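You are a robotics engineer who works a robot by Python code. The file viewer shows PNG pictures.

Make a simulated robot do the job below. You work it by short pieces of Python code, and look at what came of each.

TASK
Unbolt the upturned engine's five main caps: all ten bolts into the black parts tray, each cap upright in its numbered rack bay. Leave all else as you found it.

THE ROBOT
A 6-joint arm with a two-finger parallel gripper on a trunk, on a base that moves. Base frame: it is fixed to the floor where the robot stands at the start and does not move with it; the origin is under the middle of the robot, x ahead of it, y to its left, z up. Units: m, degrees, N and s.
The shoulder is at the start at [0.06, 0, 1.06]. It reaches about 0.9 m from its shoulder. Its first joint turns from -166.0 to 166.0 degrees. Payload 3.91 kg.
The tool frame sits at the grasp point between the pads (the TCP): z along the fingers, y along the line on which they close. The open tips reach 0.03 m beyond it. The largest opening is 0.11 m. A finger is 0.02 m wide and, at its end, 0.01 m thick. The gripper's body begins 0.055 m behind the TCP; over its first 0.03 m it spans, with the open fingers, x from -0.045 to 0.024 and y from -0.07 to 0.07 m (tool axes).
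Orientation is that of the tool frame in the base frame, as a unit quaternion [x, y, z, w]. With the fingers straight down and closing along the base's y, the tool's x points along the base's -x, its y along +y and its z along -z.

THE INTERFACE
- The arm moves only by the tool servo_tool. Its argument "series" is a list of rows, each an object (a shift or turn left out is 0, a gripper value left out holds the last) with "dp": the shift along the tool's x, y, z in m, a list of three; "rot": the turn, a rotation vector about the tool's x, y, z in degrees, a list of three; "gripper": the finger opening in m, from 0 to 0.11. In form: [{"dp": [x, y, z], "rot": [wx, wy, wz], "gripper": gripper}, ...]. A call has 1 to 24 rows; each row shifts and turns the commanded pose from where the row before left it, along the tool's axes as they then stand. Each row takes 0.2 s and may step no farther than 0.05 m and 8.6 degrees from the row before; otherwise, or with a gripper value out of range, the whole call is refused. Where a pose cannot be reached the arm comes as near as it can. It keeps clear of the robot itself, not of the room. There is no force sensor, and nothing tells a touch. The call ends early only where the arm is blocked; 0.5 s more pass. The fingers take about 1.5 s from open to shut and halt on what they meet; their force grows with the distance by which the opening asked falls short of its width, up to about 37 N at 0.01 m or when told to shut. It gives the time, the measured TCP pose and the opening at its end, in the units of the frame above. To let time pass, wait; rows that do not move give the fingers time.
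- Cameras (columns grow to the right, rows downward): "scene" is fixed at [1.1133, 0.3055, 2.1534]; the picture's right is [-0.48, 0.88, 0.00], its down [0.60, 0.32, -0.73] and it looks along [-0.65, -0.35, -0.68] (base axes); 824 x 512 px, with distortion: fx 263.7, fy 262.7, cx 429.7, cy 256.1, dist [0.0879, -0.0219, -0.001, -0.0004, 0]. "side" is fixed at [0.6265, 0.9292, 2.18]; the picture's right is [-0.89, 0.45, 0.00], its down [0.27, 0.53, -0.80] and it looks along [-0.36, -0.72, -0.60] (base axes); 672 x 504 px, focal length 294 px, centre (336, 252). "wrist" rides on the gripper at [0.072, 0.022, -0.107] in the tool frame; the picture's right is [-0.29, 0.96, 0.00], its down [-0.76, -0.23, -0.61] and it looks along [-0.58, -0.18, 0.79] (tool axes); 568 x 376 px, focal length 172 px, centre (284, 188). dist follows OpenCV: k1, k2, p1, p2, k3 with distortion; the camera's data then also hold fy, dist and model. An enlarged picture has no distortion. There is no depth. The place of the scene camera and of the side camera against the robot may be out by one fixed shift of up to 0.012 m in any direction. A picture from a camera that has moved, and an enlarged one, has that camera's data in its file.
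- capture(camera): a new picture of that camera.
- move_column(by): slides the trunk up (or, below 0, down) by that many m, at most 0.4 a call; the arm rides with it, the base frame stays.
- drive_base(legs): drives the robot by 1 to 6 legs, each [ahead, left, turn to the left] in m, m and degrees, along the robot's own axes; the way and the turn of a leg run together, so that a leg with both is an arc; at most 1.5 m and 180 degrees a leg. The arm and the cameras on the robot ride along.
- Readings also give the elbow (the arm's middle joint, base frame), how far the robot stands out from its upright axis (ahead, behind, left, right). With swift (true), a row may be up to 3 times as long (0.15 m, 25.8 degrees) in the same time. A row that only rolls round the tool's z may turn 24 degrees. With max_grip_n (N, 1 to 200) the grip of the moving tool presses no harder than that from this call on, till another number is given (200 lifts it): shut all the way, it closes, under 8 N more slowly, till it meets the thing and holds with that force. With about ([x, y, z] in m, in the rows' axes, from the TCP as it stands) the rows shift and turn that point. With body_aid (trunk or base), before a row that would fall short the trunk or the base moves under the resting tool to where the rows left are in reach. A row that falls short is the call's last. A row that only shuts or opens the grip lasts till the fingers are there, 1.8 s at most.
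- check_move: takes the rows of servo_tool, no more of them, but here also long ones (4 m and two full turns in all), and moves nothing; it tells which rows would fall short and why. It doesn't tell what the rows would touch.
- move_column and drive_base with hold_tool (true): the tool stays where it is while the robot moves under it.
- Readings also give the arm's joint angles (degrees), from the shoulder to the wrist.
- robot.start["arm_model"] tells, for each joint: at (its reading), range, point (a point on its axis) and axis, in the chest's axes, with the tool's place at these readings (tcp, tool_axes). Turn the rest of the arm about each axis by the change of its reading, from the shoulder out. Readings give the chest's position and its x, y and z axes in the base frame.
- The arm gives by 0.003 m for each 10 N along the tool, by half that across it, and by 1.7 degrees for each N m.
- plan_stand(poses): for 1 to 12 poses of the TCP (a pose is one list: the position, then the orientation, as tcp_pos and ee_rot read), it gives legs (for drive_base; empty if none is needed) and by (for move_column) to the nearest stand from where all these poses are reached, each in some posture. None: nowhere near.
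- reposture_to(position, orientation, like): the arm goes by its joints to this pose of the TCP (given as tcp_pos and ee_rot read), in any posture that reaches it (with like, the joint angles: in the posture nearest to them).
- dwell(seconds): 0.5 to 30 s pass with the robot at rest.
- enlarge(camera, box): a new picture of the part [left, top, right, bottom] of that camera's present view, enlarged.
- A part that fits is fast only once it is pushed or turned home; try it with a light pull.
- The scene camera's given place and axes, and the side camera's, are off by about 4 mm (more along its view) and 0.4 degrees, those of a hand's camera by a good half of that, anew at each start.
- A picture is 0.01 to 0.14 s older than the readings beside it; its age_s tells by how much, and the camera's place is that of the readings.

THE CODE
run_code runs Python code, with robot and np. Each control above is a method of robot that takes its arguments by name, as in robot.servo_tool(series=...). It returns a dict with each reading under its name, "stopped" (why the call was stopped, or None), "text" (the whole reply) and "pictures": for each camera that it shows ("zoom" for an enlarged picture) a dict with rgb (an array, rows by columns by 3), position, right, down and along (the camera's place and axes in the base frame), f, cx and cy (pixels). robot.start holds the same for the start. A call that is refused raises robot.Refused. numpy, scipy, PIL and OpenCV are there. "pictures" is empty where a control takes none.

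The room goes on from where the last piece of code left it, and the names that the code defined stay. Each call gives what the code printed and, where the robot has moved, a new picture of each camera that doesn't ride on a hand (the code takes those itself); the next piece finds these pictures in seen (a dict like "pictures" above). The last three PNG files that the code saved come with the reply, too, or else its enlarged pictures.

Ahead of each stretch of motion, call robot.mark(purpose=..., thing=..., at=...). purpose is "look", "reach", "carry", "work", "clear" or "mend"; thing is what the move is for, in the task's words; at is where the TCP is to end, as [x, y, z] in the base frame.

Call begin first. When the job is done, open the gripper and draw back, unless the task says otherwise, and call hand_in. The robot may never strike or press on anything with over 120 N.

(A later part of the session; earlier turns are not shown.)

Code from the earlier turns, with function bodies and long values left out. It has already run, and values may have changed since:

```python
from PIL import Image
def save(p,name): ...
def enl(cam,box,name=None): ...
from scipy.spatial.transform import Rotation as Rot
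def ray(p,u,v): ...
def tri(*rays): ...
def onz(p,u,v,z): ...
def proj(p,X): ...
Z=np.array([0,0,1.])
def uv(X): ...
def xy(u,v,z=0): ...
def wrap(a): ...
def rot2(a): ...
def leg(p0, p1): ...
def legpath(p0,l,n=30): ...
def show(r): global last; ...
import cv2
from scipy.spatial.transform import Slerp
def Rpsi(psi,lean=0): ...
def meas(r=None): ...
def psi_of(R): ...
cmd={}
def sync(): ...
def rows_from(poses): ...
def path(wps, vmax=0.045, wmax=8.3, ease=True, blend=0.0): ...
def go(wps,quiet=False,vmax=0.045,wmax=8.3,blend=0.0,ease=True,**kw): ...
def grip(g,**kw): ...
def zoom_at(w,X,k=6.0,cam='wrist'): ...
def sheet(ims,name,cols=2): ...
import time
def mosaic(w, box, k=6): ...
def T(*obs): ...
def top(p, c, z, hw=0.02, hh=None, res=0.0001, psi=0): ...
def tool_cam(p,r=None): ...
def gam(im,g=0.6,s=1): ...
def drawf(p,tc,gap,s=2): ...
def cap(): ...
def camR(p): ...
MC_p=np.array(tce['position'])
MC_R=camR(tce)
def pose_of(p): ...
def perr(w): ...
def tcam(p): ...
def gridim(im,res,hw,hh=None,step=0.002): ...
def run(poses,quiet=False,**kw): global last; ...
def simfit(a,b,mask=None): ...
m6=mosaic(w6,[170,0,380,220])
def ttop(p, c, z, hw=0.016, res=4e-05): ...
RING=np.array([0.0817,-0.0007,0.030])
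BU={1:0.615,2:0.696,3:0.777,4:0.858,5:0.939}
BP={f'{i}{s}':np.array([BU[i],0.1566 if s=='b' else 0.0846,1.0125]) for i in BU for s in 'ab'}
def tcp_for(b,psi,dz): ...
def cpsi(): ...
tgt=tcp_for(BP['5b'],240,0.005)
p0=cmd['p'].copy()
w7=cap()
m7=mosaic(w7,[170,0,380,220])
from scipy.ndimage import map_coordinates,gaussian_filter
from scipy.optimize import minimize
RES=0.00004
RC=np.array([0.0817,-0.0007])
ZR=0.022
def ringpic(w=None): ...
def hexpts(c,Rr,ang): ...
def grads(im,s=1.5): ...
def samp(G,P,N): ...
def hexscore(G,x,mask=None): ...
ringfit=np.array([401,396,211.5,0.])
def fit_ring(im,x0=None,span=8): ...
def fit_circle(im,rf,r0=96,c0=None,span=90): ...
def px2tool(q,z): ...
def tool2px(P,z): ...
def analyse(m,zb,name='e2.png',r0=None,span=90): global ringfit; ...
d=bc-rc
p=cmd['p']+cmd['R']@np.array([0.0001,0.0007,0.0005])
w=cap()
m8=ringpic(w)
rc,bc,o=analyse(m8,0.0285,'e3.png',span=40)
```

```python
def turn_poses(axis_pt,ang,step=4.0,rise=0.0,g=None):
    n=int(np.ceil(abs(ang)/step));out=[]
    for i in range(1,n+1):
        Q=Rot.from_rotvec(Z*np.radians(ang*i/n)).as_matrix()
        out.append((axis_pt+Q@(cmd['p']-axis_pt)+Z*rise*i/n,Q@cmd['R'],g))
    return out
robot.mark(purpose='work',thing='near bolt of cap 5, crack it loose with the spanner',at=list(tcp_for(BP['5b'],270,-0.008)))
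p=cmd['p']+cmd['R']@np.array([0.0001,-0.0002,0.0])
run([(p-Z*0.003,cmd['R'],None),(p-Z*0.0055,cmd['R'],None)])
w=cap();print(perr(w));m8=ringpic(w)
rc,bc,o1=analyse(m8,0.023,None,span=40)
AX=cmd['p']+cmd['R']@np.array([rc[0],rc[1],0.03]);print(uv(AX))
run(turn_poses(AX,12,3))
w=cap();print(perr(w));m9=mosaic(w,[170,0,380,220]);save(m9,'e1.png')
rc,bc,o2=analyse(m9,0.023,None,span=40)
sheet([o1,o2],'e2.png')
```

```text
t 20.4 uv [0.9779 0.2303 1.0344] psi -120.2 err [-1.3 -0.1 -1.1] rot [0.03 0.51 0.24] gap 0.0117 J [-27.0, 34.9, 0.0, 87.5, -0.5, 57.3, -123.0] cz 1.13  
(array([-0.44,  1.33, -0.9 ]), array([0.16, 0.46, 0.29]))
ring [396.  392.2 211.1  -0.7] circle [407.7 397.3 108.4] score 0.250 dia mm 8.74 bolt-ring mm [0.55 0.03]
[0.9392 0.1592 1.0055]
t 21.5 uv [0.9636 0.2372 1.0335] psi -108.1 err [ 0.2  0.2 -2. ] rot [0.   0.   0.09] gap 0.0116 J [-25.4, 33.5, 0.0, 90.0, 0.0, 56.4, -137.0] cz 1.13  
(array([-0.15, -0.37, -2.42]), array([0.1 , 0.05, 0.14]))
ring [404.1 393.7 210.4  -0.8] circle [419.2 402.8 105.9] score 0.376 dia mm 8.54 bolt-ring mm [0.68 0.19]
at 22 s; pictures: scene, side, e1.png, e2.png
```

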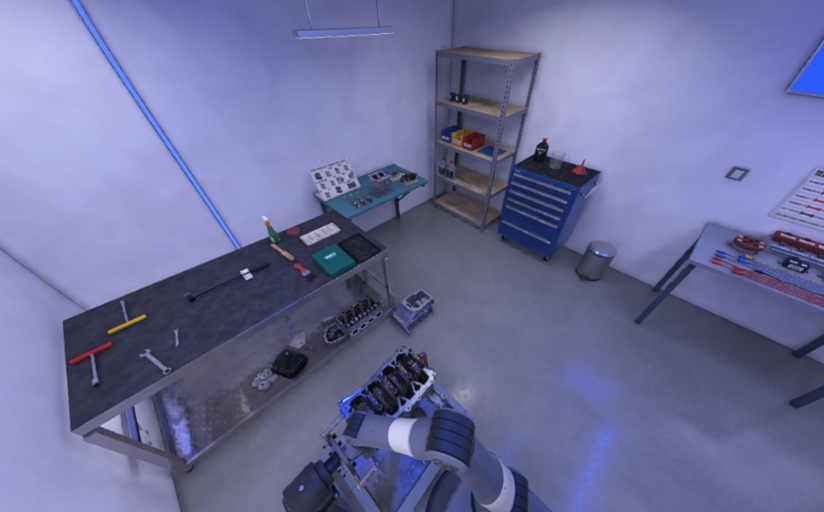

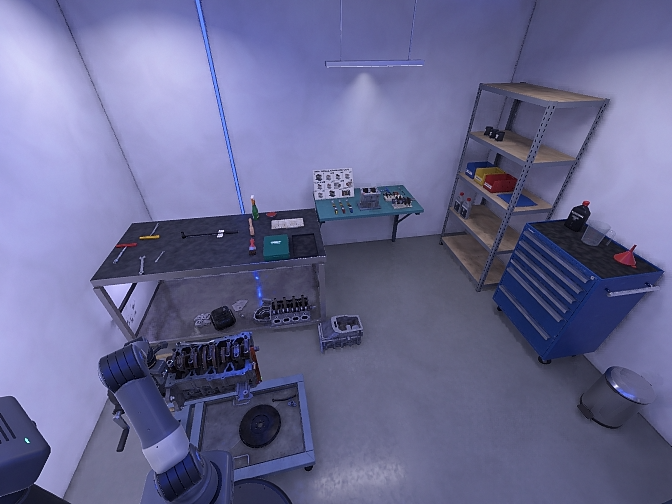

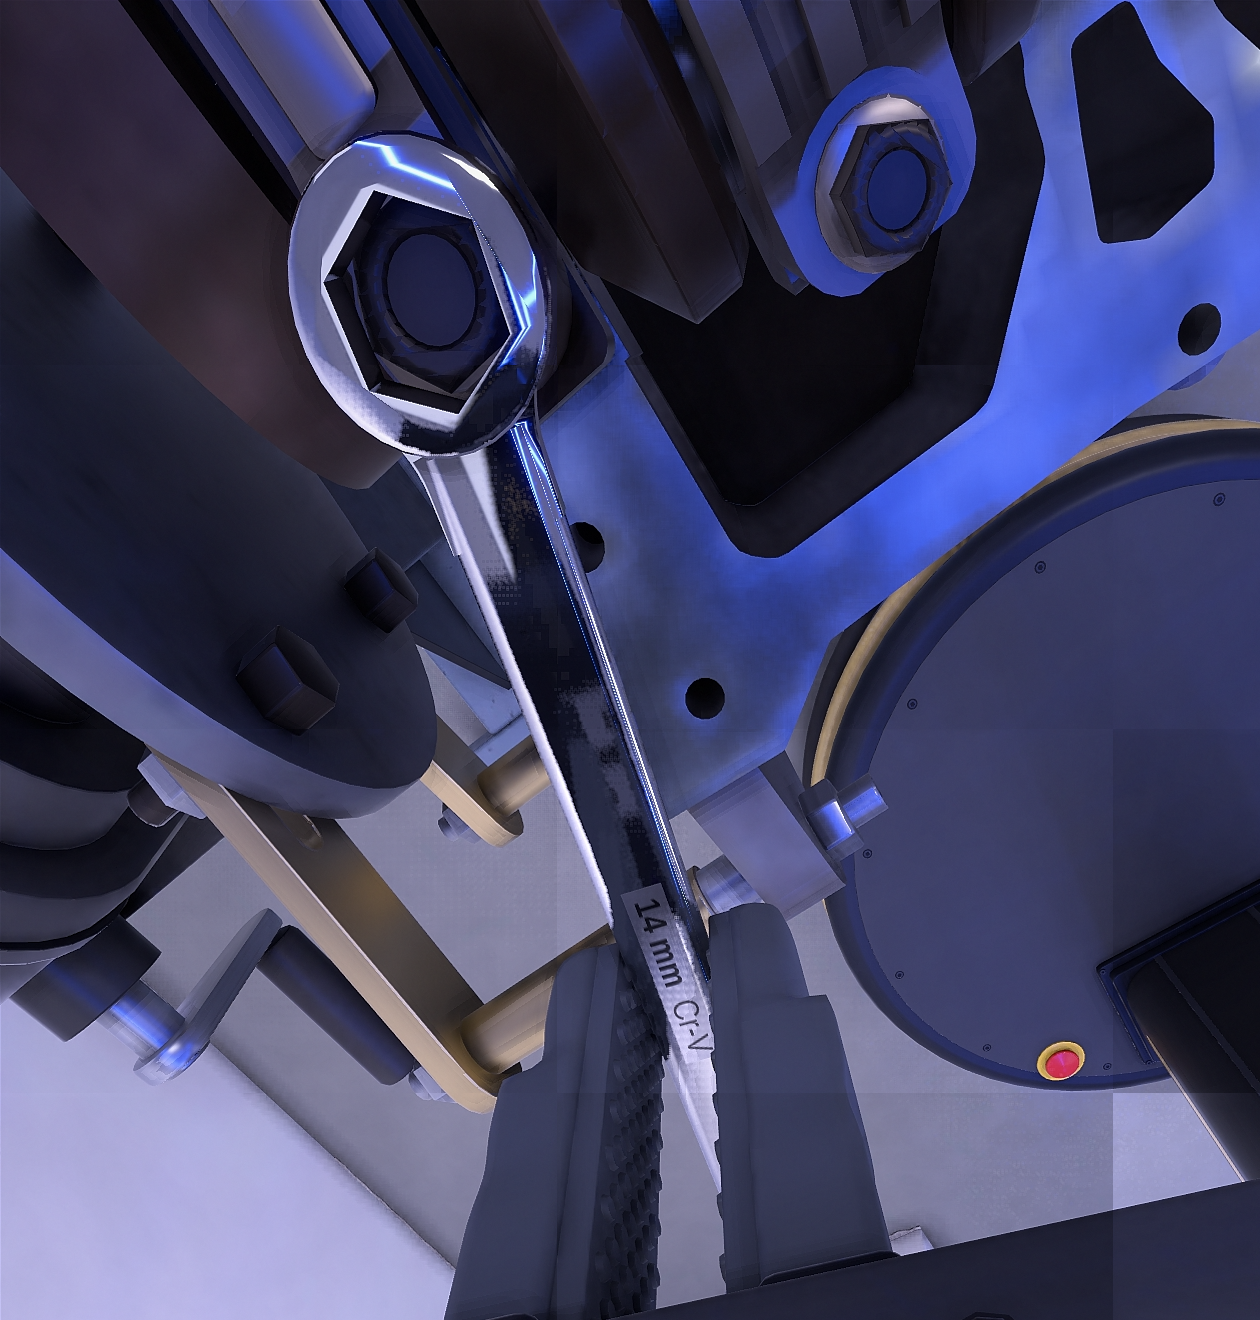

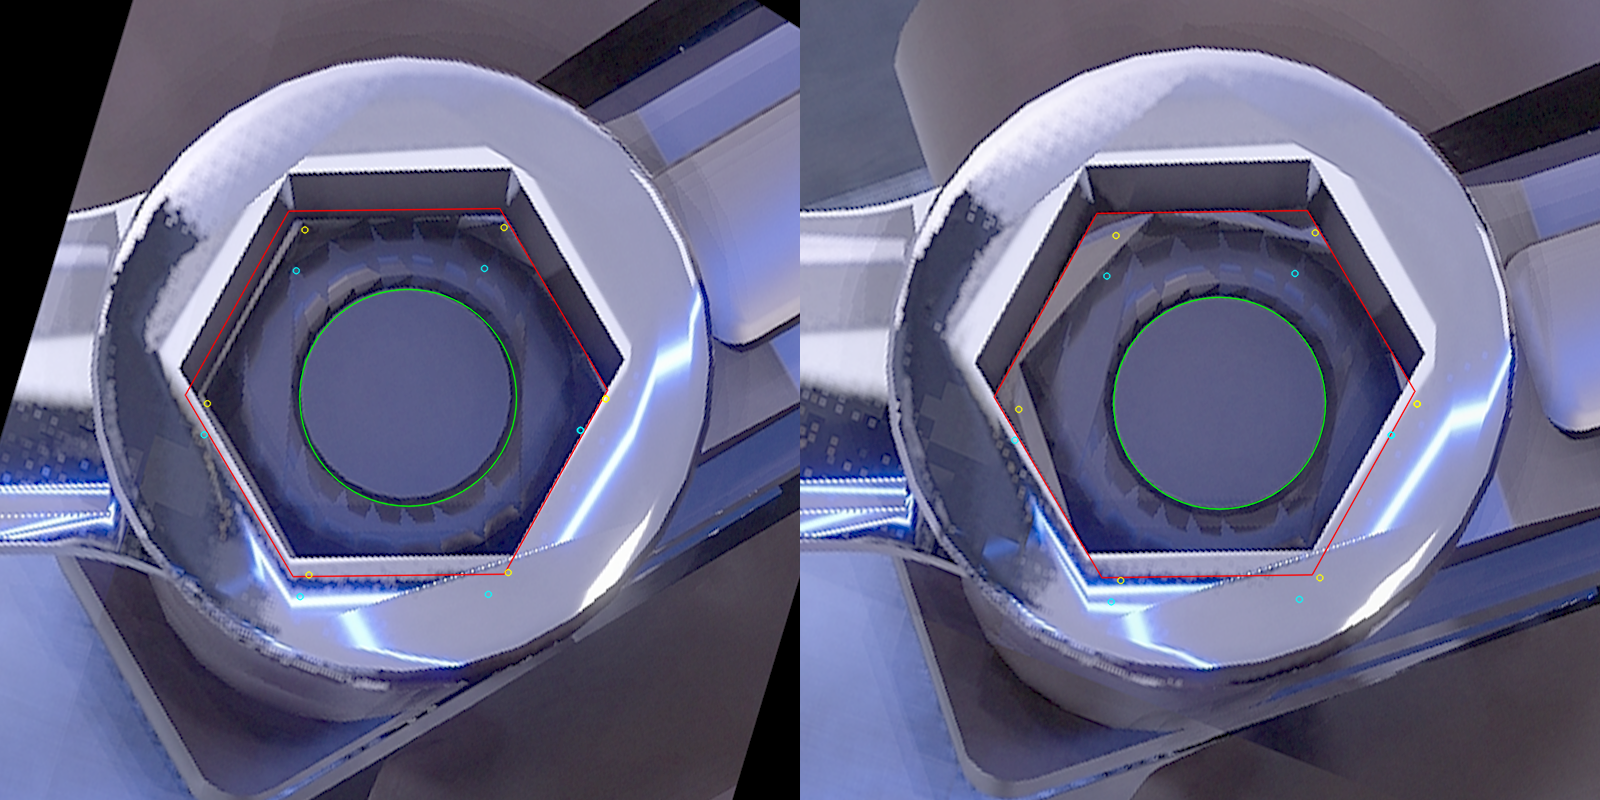

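```python
PIV=np.array([0,0,0.0255]);SP={'tau':0.0}
R_RING=211.5
def TS(tau=None):
    tau=SP['tau'] if tau is None else tau
    R=Rot.from_euler('y',tau,degrees=True).as_matrix();return PIV-R@PIV,R
def scam(p,tau=None):
    t,R=TS(tau);q=dict(p);M=R.T@MC_R
    q.update(position=R.T@(MC_p-t),right=M[:,0],down=M[:,1],along=M[:,2]);return q
def stop_(p,tau=None,z=None):
    z=ZR if z is None else z
    g=(np.arange(800)+.5)*RES-0.016;gx,gy=np.meshgrid(g,g);X=np.stack([RC[0]+gx,RC[1]+gy,z+0*gx],-1)
    q=(proj(scam(p,tau),X)-0.5).astype(np.float32)
    return cv2.remap(p['rgb'],q[...,0],q[...,1],cv2.INTER_CUBIC)
def hexscore2(G,x):
    # signed: the ring's top is brighter than its bore
    H=hexpts(x[:2],x[2],x[3]);t=np.linspace(0.1,0.9,25)[:,None];s=0
    for i in range(6):
        P=H[i]*(1-t)+H[i+1]*t;a=np.radians(x[3]+60*i+30);N=np.tile([np.cos(a),np.sin(a)],(25,1))
        v=samp(G,P,N);s+=(np.sign(v)*np.sqrt(np.abs(v))).sum()
    return s
def fit_ring2(m,tau0,wide=True):
    best=None
    for tau in (np.arange(tau0-4,tau0+7.1,1.0) if wide else [tau0]):
        G=grads(stop_(m,tau),2.5)
        for a in range(-16,17,4):
            for b in range(-24,25,4):
                x=np.array([403+a,392+b,R_RING,-0.3]);s=hexscore2(G,x)
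                if best is None or s>best[0]: best=(s,tau,x)
    _,tau,x=best
    for it in range(4):
        G=grads(stop_(m,tau),1.5)
        x=minimize(lambda x:-hexscore2(G,x),x,method='Nelder-Mead',options={'initial_simplex':x+np.vstack([np.zeros(4),np.diag([1.5,1.5,1,0.4])])}).x
        if it==3: break
        dt=np.degrees((1-R_RING/x[2])*0.1292/0.0817);tau+=dt
        x=np.array([x[0],x[1]+(x[2]/R_RING-1)*0.0229/RES,R_RING,x[3]])
    return tau,x
print(fit_ring2(m6,0),fit_ring2(m7,0))
print(fit_ring2(m8,0),fit_ring2(m9,0))
def s2(q,z):
    C=scam({})['position'];P=RC+(np.array(q[:2])-400)*RES
    return C[:2]+(P-C[:2])*(z-C[2])/(ZR-C[2])
def s2px(P,z):
    C=scam({})['position'];Q=C[:2]+(np.array(P)-C[:2])*(ZR-C[2])/(z-C[2]);return (Q-RC)/RES+400
DIA=0.00849
def analyse(m,zb,name='e2.png',span=90,use_r=True):
    tau,rf=fit_ring2(m,SP['tau']);SP['tau']=tau;SP['rf']=rf
    C=scam({})['position'];im=stop_(m)
    r0=DIA/2/RES*(ZR-C[2])/(zb-C[2])
    cf,s=fit_circle(im,rf,r0,c0=s2px(s2(rf,ZR),zb),span=span)
    zr=C[2]+(ZR-C[2])*DIA/2/RES/cf[2]
    zz=zr if use_r else zb
    rc=s2(rf,ZR);bc=s2(cf,zz)
    o=gam(im,0.5).copy()
    cv2.polylines(o,[(hexpts(rf[:2]-.5,rf[2],rf[3])*16).astype(np.int32)],False,(255,0,0),1,cv2.LINE_AA,4)
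    cv2.circle(o,tuple(((cf[:2]-.5)*16).astype(int)),int(cf[2]*16),(0,255,0),1,cv2.LINE_AA,4)
    for q in hexpts(bc,0.00808,rf[3]): cv2.circle(o,tuple((s2px(q,zz+0.001)*16).astype(int)),3*16,(255,255,0),1,cv2.LINE_AA,4)
    if name: Image.fromarray(o).save(name)
    print('tau %.2f'%tau,'ring',rf.round(1),'circle',cf.round(1),'score %.3f'%s,'z by size %.4f (expected %.4f)'%(zr,zb),'bolt-ring mm',((bc-rc)*1000).round(2))
    return rc,bc,zz,o
SP['tau']=4
a=analyse(m8,0.03,None,40);b=analyse(m9,0.03,None,40);sheet([a[3],b[3]],'e2.png')
```

```text
(np.float64(0.20423455852752986), array([402.9314, 397.3515, 211.4747,  -0.214 ])) (np.float64(-0.016754953385972545), array([403.5   , 392.3684, 211.5017,  -0.2346]))
(np.float64(4.442859104450325), array([401.1752, 393.033 , 211.6044,  -0.2848])) (np.float64(5.3727231839909715), array([400.8475, 393.4502, 211.4038,  -0.1324]))
tau 4.44 ring [401.2 393.  211.6  -0.3] circle [405.6 420.9  99.5] score 0.372 z by size 0.0303 (expected 0.0300) bolt-ring mm [ 0.19 -0.34]
tau 5.37 ring [400.8 393.4 211.4  -0.1] circle [420.  436.3  99.4] score 0.365 z by size 0.0302 (expected 0.0300) bolt-ring mm [0.68 0.29]
at 22 s; pictures: e2.png
```

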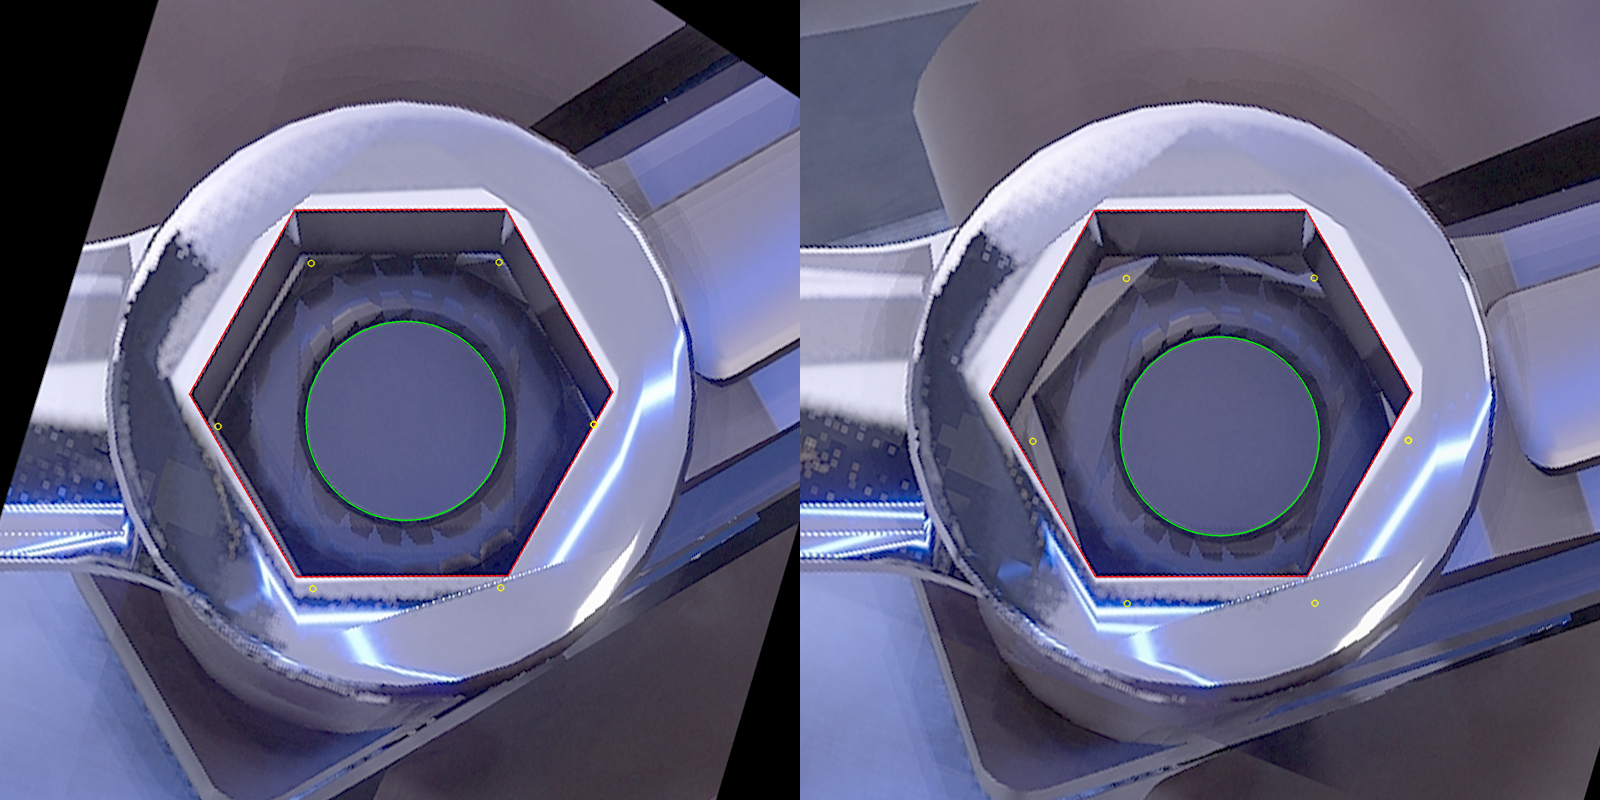

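```python
ZC=0.0295  # level, in the spanner's frame, of the head's mark when the ring first meets the head
def s_world(Ps):
    t,R=TS();return cmd['p']+cmd['R']@(t+R@np.array(Ps))
def ring_pt(): return np.array([*s2(SP['rf'],ZR),ZC])
def pose_ring(W,psi):
    t,R=TS();Rt=Rpsi(psi)@R.T
    return W-Rt@(t+R@ring_pt()),Rt
def spsi(): return psi_of(cmd['R']@TS()[1])
def interp_ring(W1,psi1,n):
    W0=s_world(ring_pt());p1,R1=pose_ring(W1,psi1);t,R=TS();off=t+R@ring_pt()
    sl=Slerp([0,1],Rot.from_matrix([cmd['R'],R1]));out=[]
    for s in np.arange(1,n+1)/n:
        Q=sl(s).as_matrix();out.append((W0+(W1-W0)*s-Q@off,Q,None))
    return out
BW=s_world([*b[1],b[2]]);print(uv(BW))
robot.mark(purpose='mend',thing='14 mm spanner onto the near bolt of cap 5',at=list(pose_ring(BW,240)[0]))
up=(cmd['p']+Z*0.003,cmd['R'],None)
run([up]+interp_ring(BW+Z*0.002,240,3)[0:0]+[(p_+Z*(0.003*(1-(i+1)/3)),R_,None) for i,(p_,R_,_) in enumerate(interp_ring(BW+Z*0.0025,240,3))])
w=cap();ma=ringpic(w);print(perr(w));time.sleep(1.5);w=cap();print(perr(w));mb=ringpic(w)
a=analyse(ma,0.032,None,60);b=analyse(mb,0.032,None,60);sheet([a[3],b[3]],'e2.png')
```

```text
[0.9386 0.1584 1.013 ]
t 22.8 uv [0.9763 0.2275 1.0424] psi -119.8 err [-1.2 -0.1 -2.5] rot [ 0.1   0.18 -0.21] gap 0.0116 J [-24.6, 35.9, 0.0, 84.1, 4.9, 62.9, -128.4] cz 1.13  
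(array([-0.21, -1.14, -1.44]), array([ 0.08,  0.12, -0.13]))
(array([-0.21, -1.14, -1.44]), array([ 0.08,  0.12, -0.13]))
tau 5.39 ring [401.1 393.  211.5  -0.3] circle [404.  461.7  98.4] score 0.388 z by size 0.0316 (expected 0.0320) bolt-ring mm [-0.04  1.17]
tau 5.39 ring [401.1 393.  211.5  -0.3] circle [404.  461.7  98.4] score 0.388 z by size 0.0316 (expected 0.0320) bolt-ring mm [-0.04  1.16]
at 23 s; pictures: scene, side, e2.png
```

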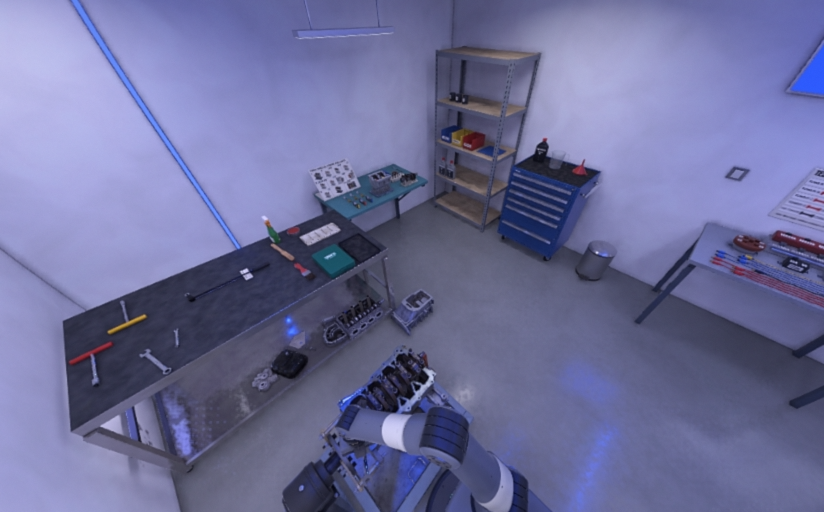

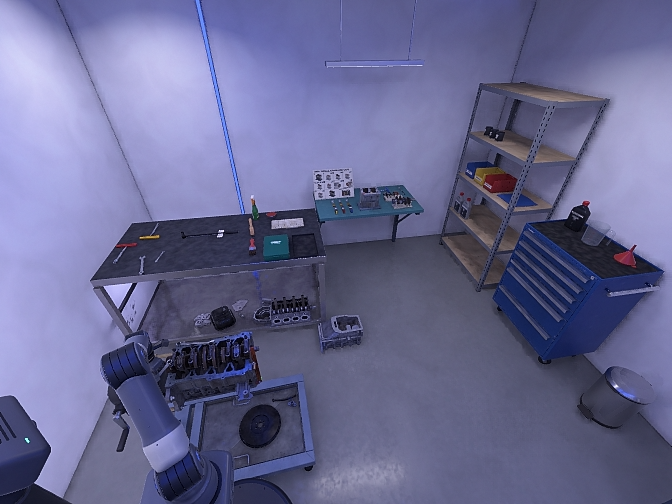

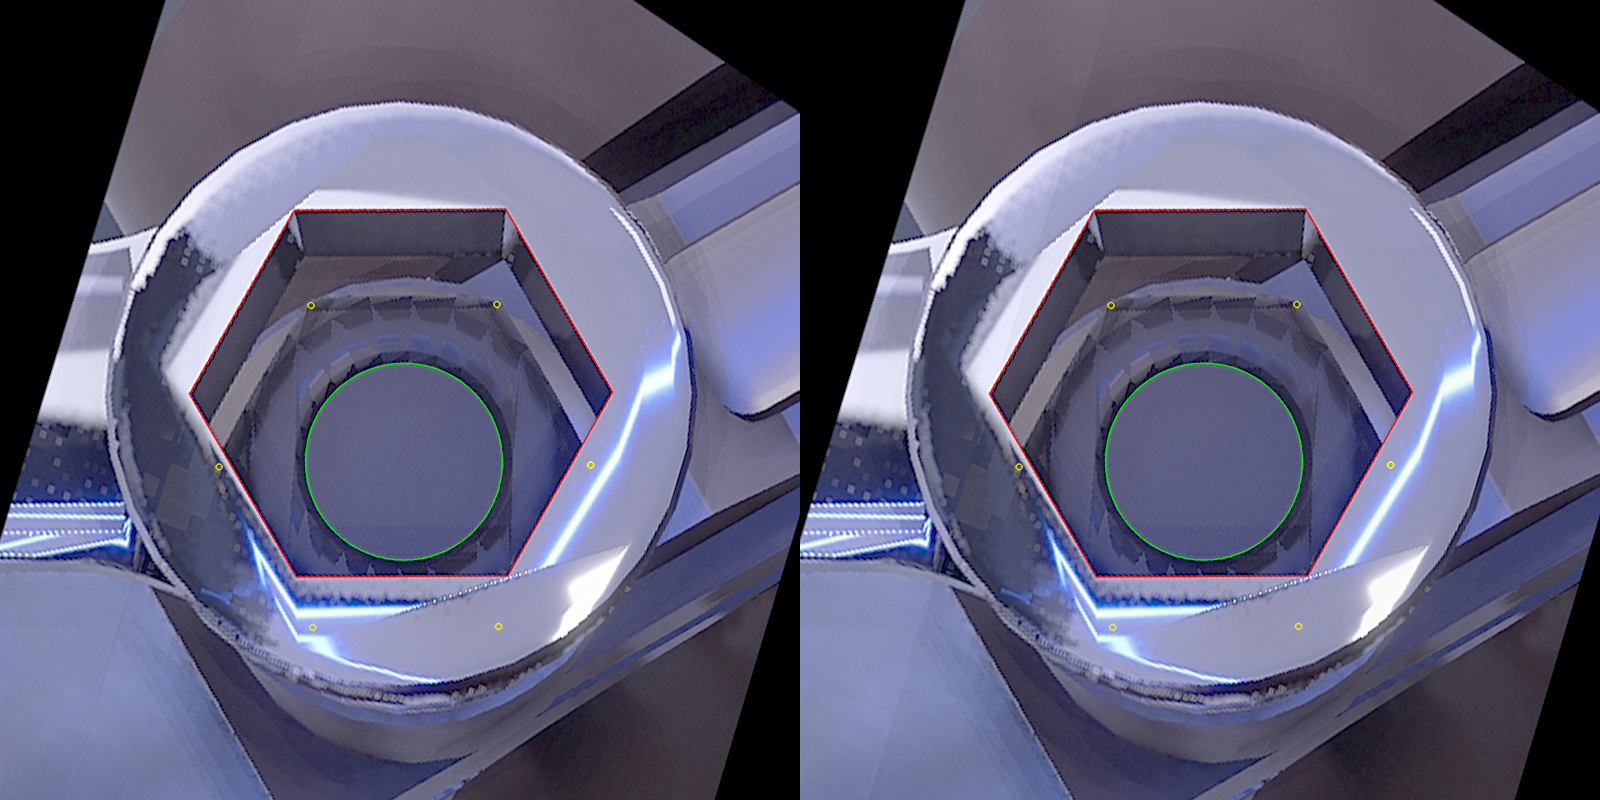

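```python
def smove(ds,n=2):
    t,R=TS();d=cmd['R']@R@np.array(ds)*0.001
    return run([(cmd['p']+d*(i+1)/n,cmd['R'],None) for i in range(n)])
def look(zb,name='e2.png',span=50):
    w=cap();m=ringpic(w);return analyse(m,zb,name,span)
smove([-0.04,1.17,1.0]);a=look(0.0306)
```

```text
t 23.7 uv [0.9763 0.2285 1.0432] psi -119.8 err [-0.1  0.2 -0.7] rot [ 0.1   0.18 -0.21] gap 0.0116 J [-24.5, 35.8, 0.0, 84.5, 4.8, 62.8, -128.4] cz 1.13  
tau 5.39 ring [401.  392.5 211.5  -0.2] circle [412.8 416.4  98.8] score 0.393 z by size 0.0310 (expected 0.0306) bolt-ring mm [ 0.35 -0.66]
at 24 s; pictures: scene, side, e2.png
```

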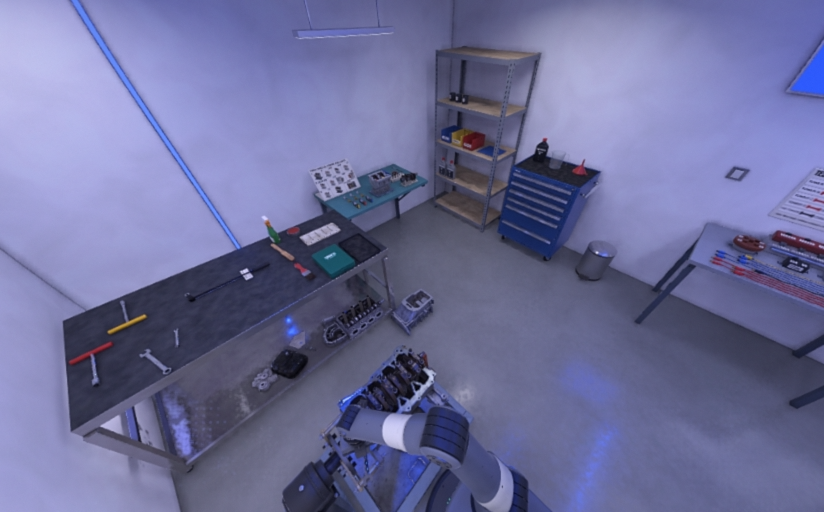

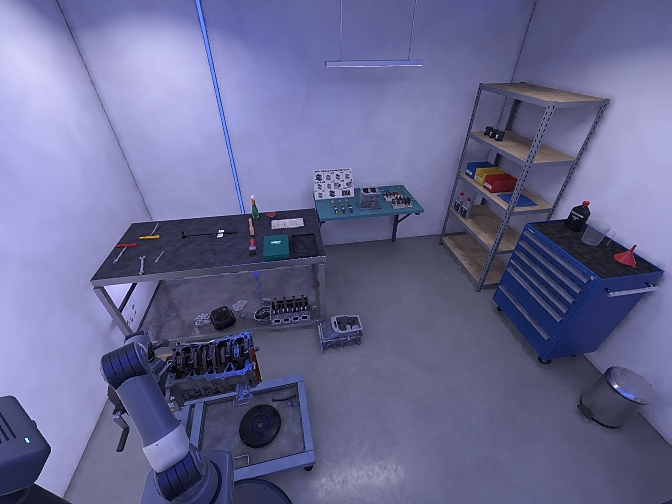

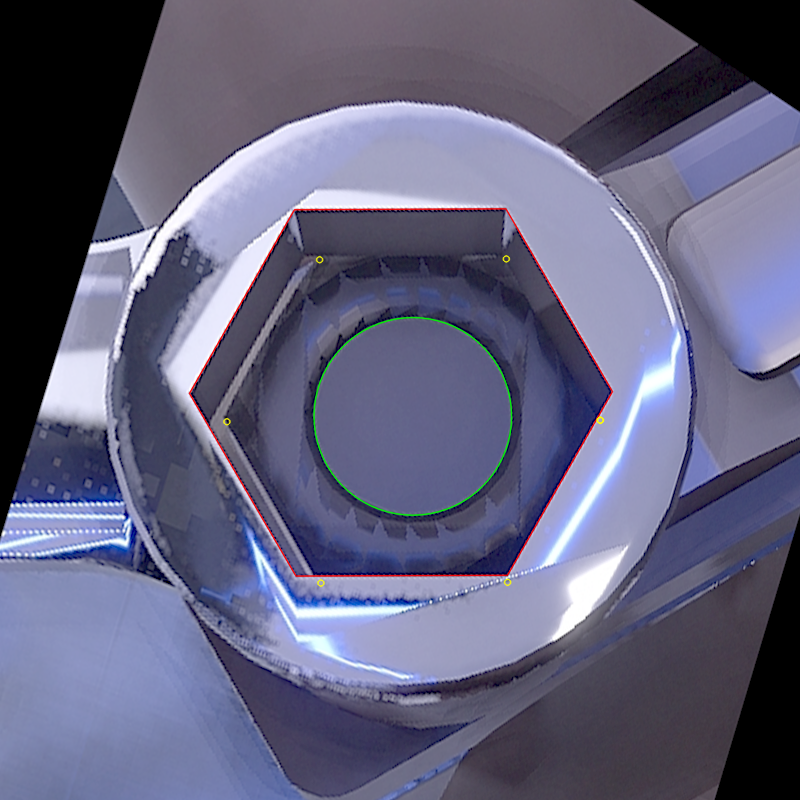

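```python
def seat(a,over0=0.8,over1=2.6,r0=0.5,r1=1.0,n=12):
    rc,bc,zz,_=a;t,R=TS();M=cmd['R']@R;c=np.array([*(bc-rc),zz-ZC]);P=[]
    P.append(c*[1,1,0.5]);P.append(c+[0,0,over0*1e-3])
    for i in range(n):
        s=(i+1)/n;r=(r0+(r1-r0)*s)*1e-3;an=2*np.pi*i/6
        P.append(c+[r*np.cos(an),r*np.sin(an),(over0+(over1-over0)*s)*1e-3])
    P.append(c+[0,0,over1*1e-3])
    return run([(cmd['p']+M@q,cmd['R'],None) for q in P])
seat(a);a=look(0.027)
```

```text
t 26.9 uv [0.9762 0.2281 1.0381] psi -119.8 err [-0.6  0.5 -1.7] rot [-0.01  0.13 -0.21] gap 0.0116 J [-24.5, 36.2, 0.0, 84.6, 4.9, 62.2, -128.7] cz 1.13  
tau 5.40 ring [401.1 388.4 211.5  -0.3] circle [401.6 412.5 102.1] score 0.375 z by size 0.0268 (expected 0.0270) bolt-ring mm [-0.06  0.1 ]
at 27 s; pictures: scene, side, e2.png
```

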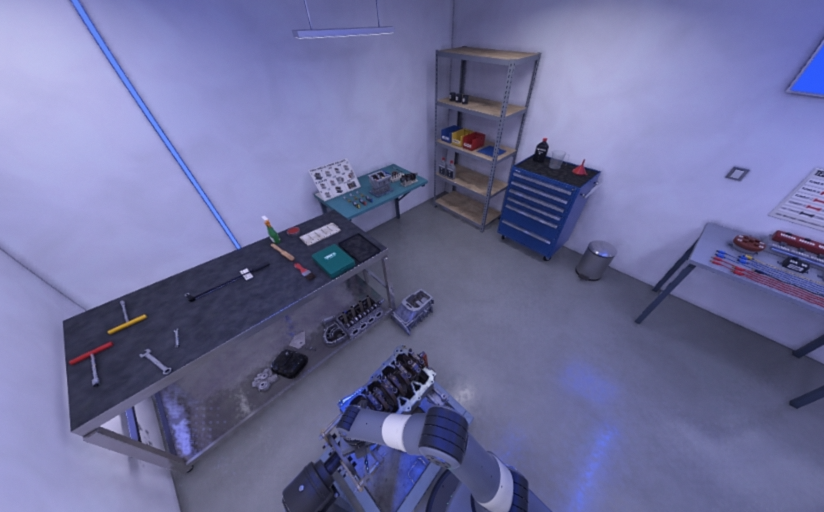

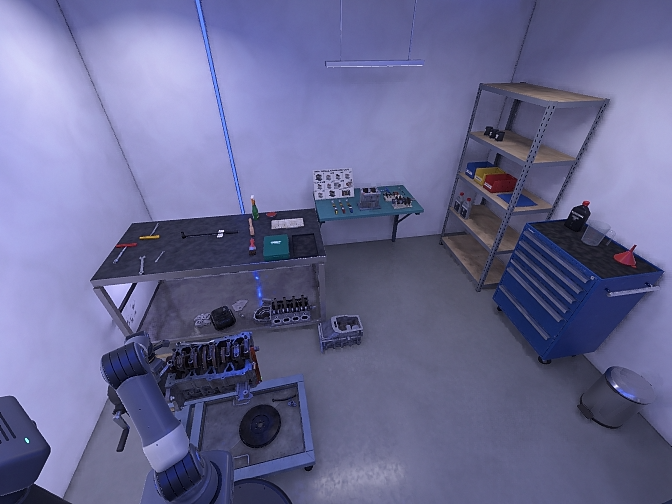

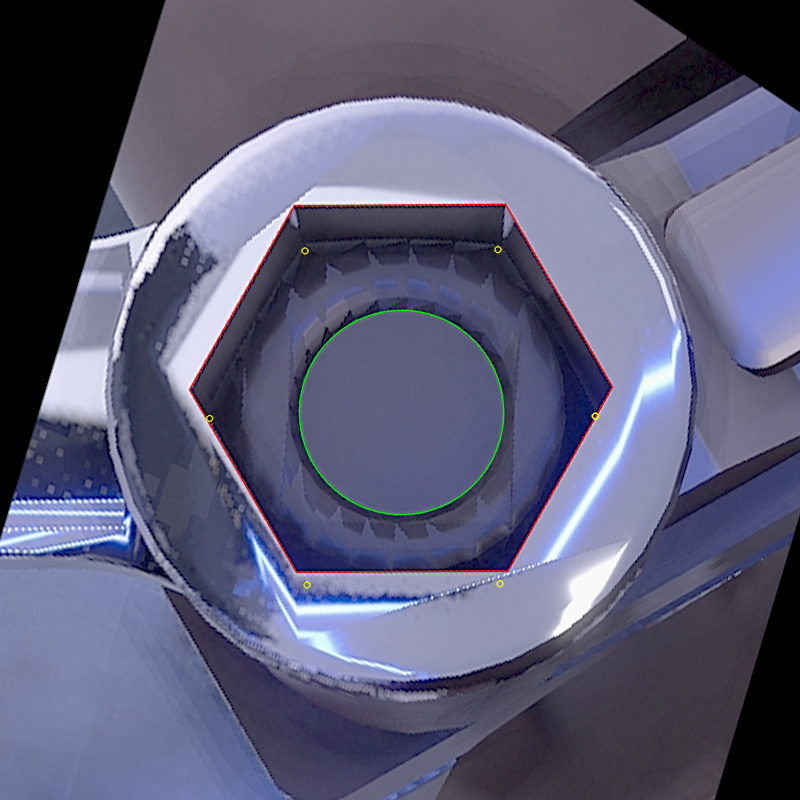

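```python
robot.mark(purpose='work',thing='near bolt of cap 5, crack it loose with the spanner',at=list(pose_ring(BW-Z*0.007,270)[0]))
smove([0,0,4.5],3);a=look(0.0223,None,30)
if a[2]<0.0245:
    AX=s_world(ring_pt())
    run(turn_poses(AX,15,3));w=cap();print(perr(w));m9=mosaic(w,[170,0,380,220]);save(m9,'e1.png');b=analyse(m9,0.0223,None,30)
    sheet([a[3],b[3]],'e2.png')
```

```text
t 27.7 uv [0.9764 0.2279 1.0355] psi -119.7 err [-0.5  0.3  0.2] rot [ 0.05  0.28 -0.32] gap 0.0116 J [-24.4, 36.5, 0.0, 84.9, 4.9, 61.7, -128.9] cz 1.1304  
tau 5.36 ring [401.  387.  211.5  -0.5] circle [400.  398.2 104.7] score 0.345 z by size 0.0236 (expected 0.0223) bolt-ring mm [-0.07  0.15]
t 28.9 uv [0.9587 0.2354 1.0335] psi -105.1 err [ 1.1  0.2 -1.8] rot [ 0.29 -0.06  0.09] gap 0.0116 J [-23.0, 35.4, 0.0, 87.0, 4.0, 61.9, -144.3] cz 1.1304  
(array([ 0.65,  0.2 , -0.75]), array([ 0.21, -0.13,  0.09]))
tau 5.57 ring [400.3 390.6 211.4  -0.2] circle [401.7 401.7 105.3] score 0.343 z by size 0.0229 (expected 0.0223) bolt-ring mm [0.04 0.28]
at 29 s; pictures: scene, side, e1.png, e2.png
```

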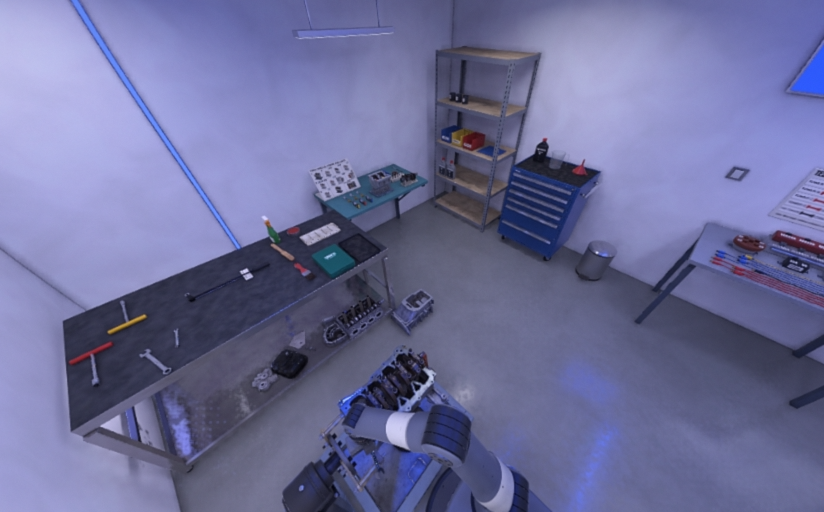

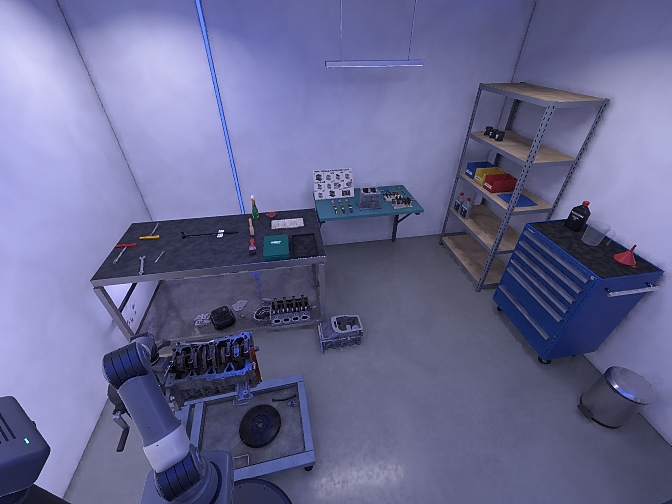

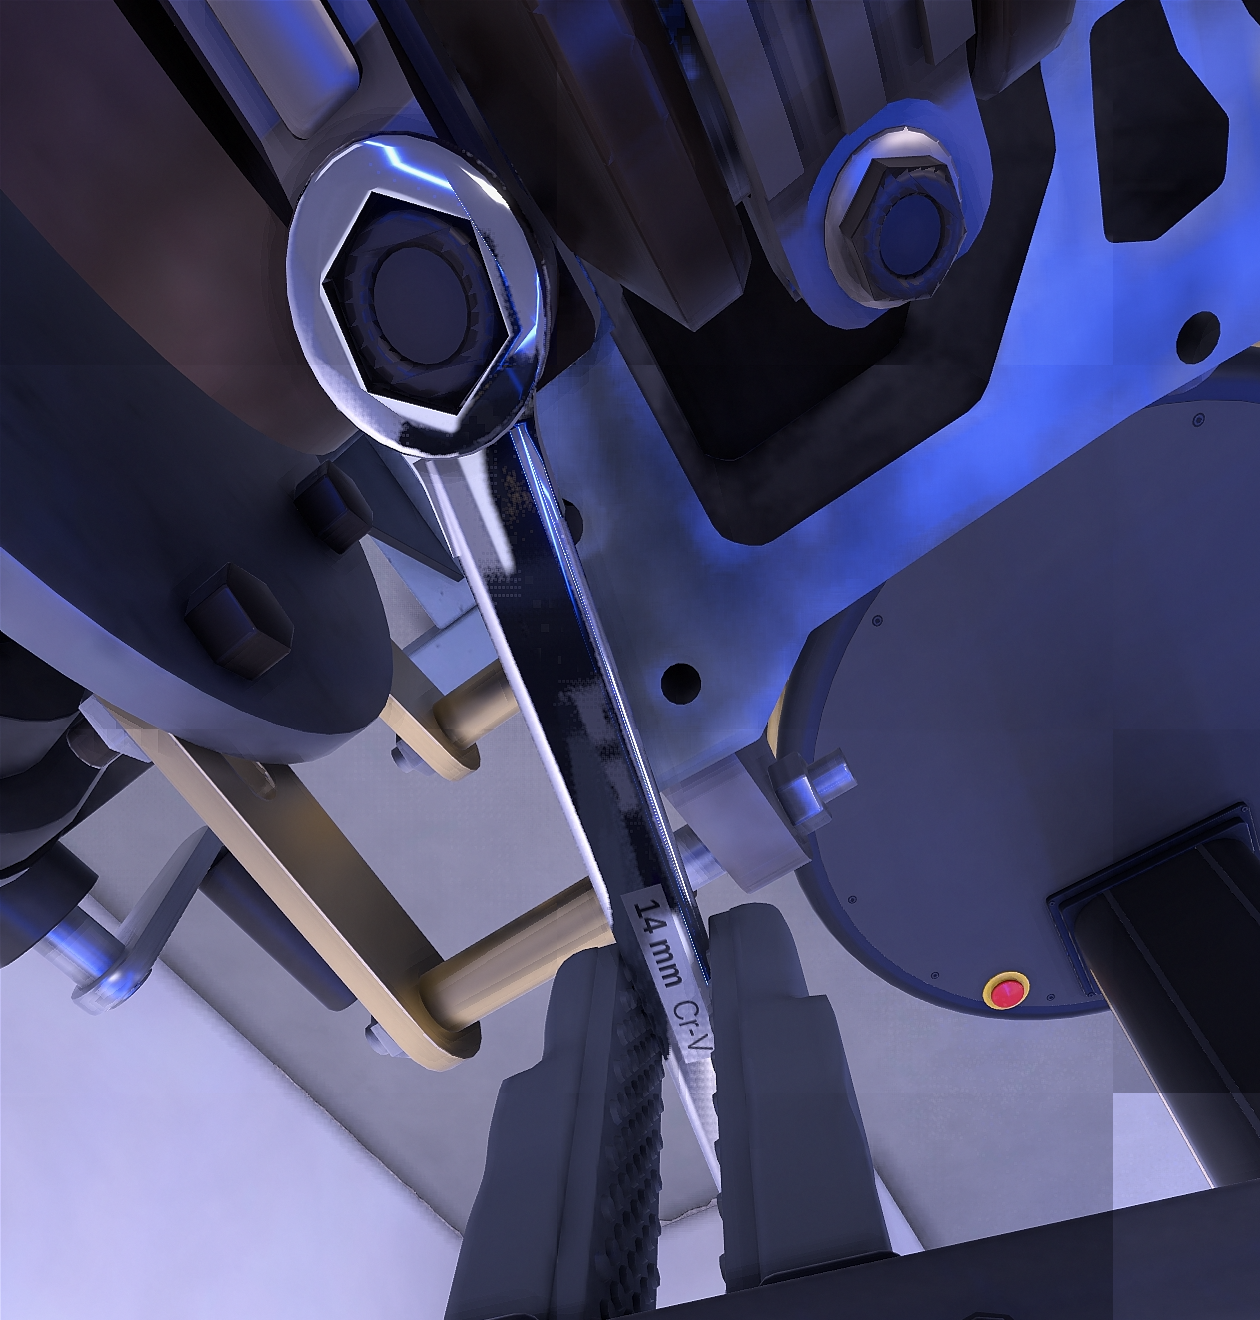

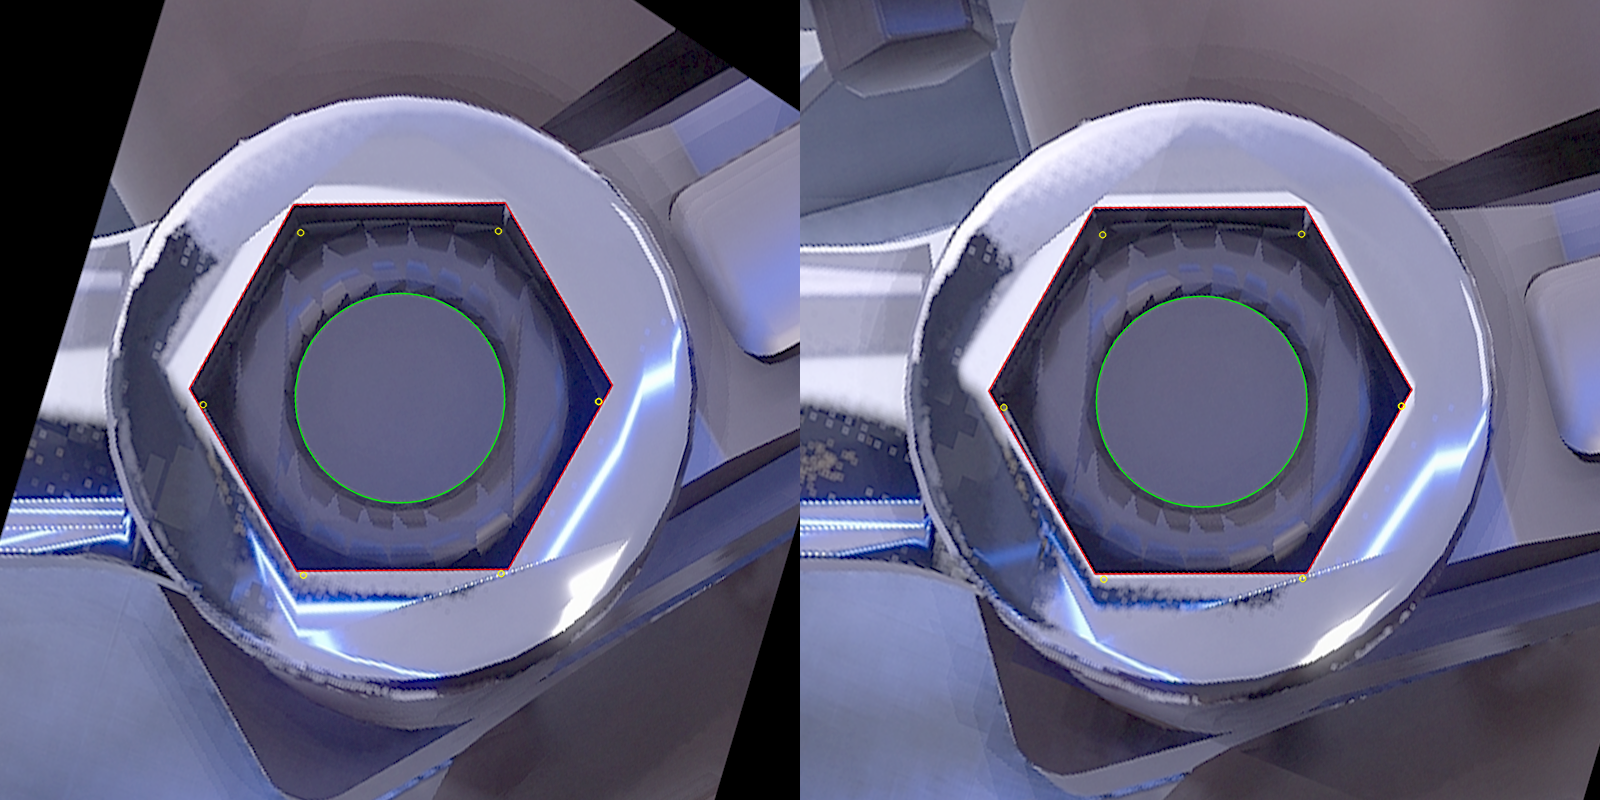

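```python
def crop(o,c,h=200,s=2): 
    return cv2.resize(o[int(c[1])-h:int(c[1])+h,int(c[0])-h:int(c[0])+h],None,fx=s,fy=s,interpolation=cv2.INTER_CUBIC)
def st(im,lo=40,hi=130): return np.clip((im.astype(float)-lo)/(hi-lo)*255,0,255).astype(np.uint8)
sheet([st(crop(a[3],(400,398))),st(crop(b[3],(402,402)))],'e1.png')
```

```text
at 29 s; pictures: e1.png
```

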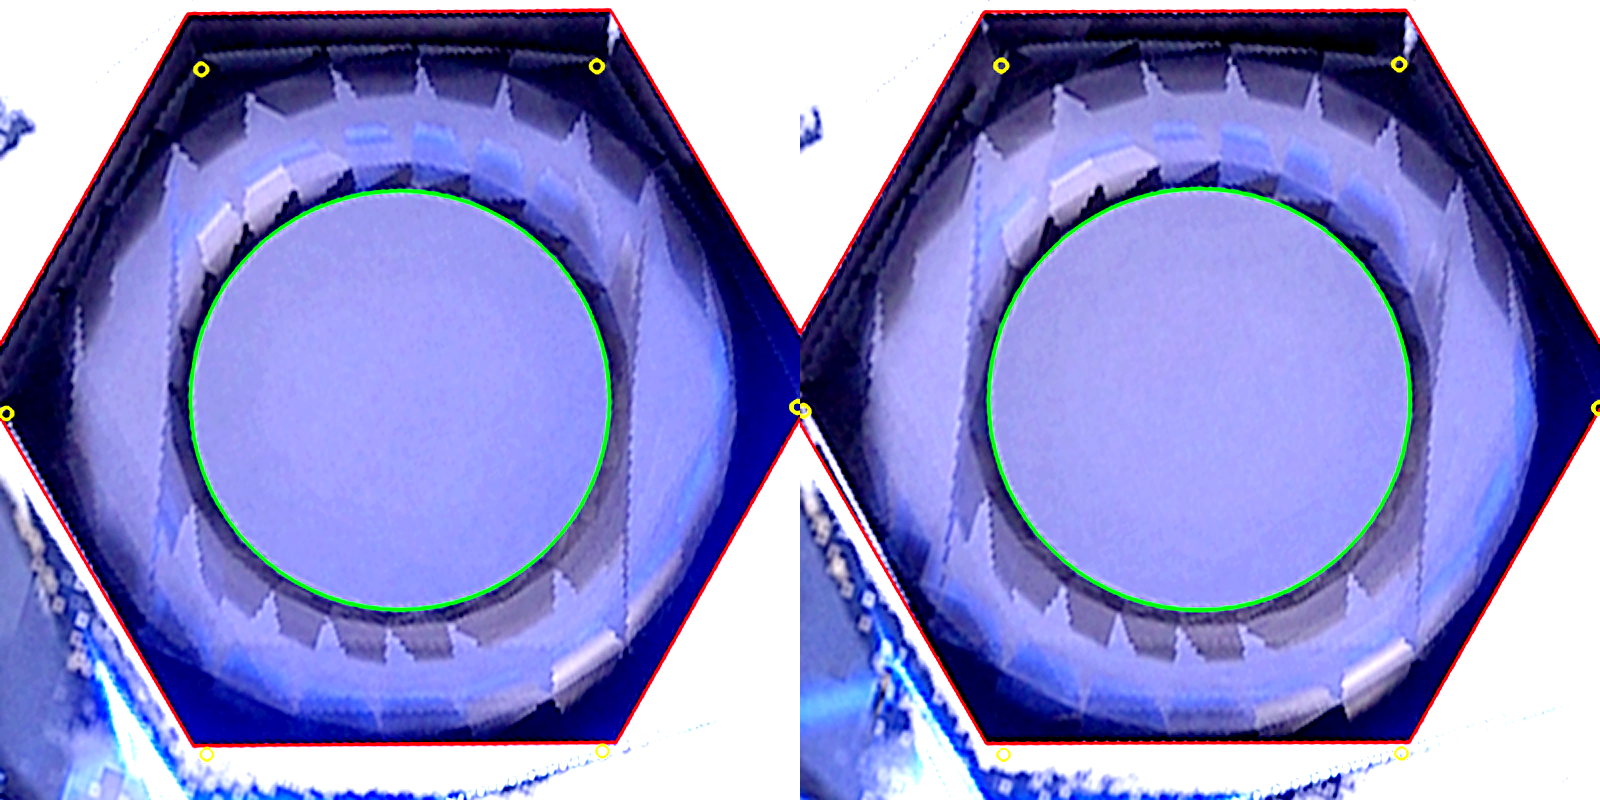

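```python
print(uv(AX),uv(s_world([*b[1],b[2]])))
BC={}  # bolt marks as found, in commanded coordinates
BC['5b']=s_world([*b[1],b[2]])
def lift_poses(h=0.016,back=-1.0):
    AX=s_world(ring_pt());Q=Rot.from_rotvec(Z*np.radians(back)).as_matrix()
    p=AX+Q@(cmd['p']-AX);R=Q@cmd['R']
    return [(p+Z*0.0005,R,None),(p+Z*0.004,R,None),(p+Z*0.009,R,None),(p+Z*h,R,None)]
def with_cmd(pose,f):
    old=dict(cmd);cmd['p'],cmd['R']=pose[0],pose[1]
    try: return f()
    finally: cmd.update(old)
def ring_path(wps,vmax=0.035,wmax=8.0):
    # wps: (ring point, psi change); the ring follows the line while the hand turns about it
    t,R=TS();off=t+R@ring_pt();old=dict(cmd)
    cmd['p']=cmd['p']+cmd['R']@off
    try: ps=path([(w,q,None) for w,q in wps],vmax,wmax,True,0.4)
    finally: cmd.update(old)
    return [(p-Q@off,Q,None) for p,Q,_ in ps]
def to_bolt(W,psi,pre=[],ztr=1.030,hover=0.003,dpsi=None):
    def f():
        W0=s_world(ring_pt());d=wrap(psi-spsi()) if dpsi is None else dpsi
        a=W0.copy();a[2]=ztr;b=W.copy();b[2]=ztr
        ps=ring_path([(a,None),(b,d),(W+Z*hover,None)])
        # level the spanner on the way
        pe,Re=pose_ring(W+Z*hover,psi);t,R=TS();off=t+R@ring_pt();rv=Rot.from_matrix(ps[-1][1].T@Re).as_rotvec();out=[]
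        for i,(p,Q,_) in enumerate(ps):
            Q2=Q@Rot.from_rotvec(rv*(i+1)/len(ps)).as_matrix();out.append((p+Q@off-Q2@off,Q2,None))
        return out
    return pre+(with_cmd(pre[-1],f) if pre else f())
run(turn_poses(AX,10,3.5))
W=BC['5b']+xy(-0.081,0,0);W[2]=1.0135
robot.mark(purpose='carry',thing='14 mm spanner to the near bolt of cap 4',at=list(pose_ring(W,217.6)[0]))
run(to_bolt(W,217.6,lift_poses()))
a=look(0.0325,span=80)
```

```text
[0.9382 0.1583 1.0059] [0.9378 0.1584 1.0128]
t 29.8 uv [0.9436 0.239  1.0338] psi -94.7 err [-0.4  1.5 -1.5] rot [ 0.24 -0.09 -0.29] gap 0.0116 J [-21.8, 34.6, 0.0, 88.2, 3.0, 62.0, -155.5] cz 1.1303  
t 32.7 uv [0.9175 0.2068 1.0436] psi -142.4 err [-1.5 -0.7 -2.3] rot [ 0.24  0.   -0.05] gap 0.0116 J [-16.2, 34.9, 0.0, 85.8, 6.1, 61.3, -115.0] cz 1.1304  
tau 5.77 ring [400.5 386.6 211.5  -0.3] circle [360.2 408.7  97.8] score 0.368 z by size 0.0323 (expected 0.0325) bolt-ring mm [-2. -1.]
at 33 s; pictures: scene, side, e2.png
```

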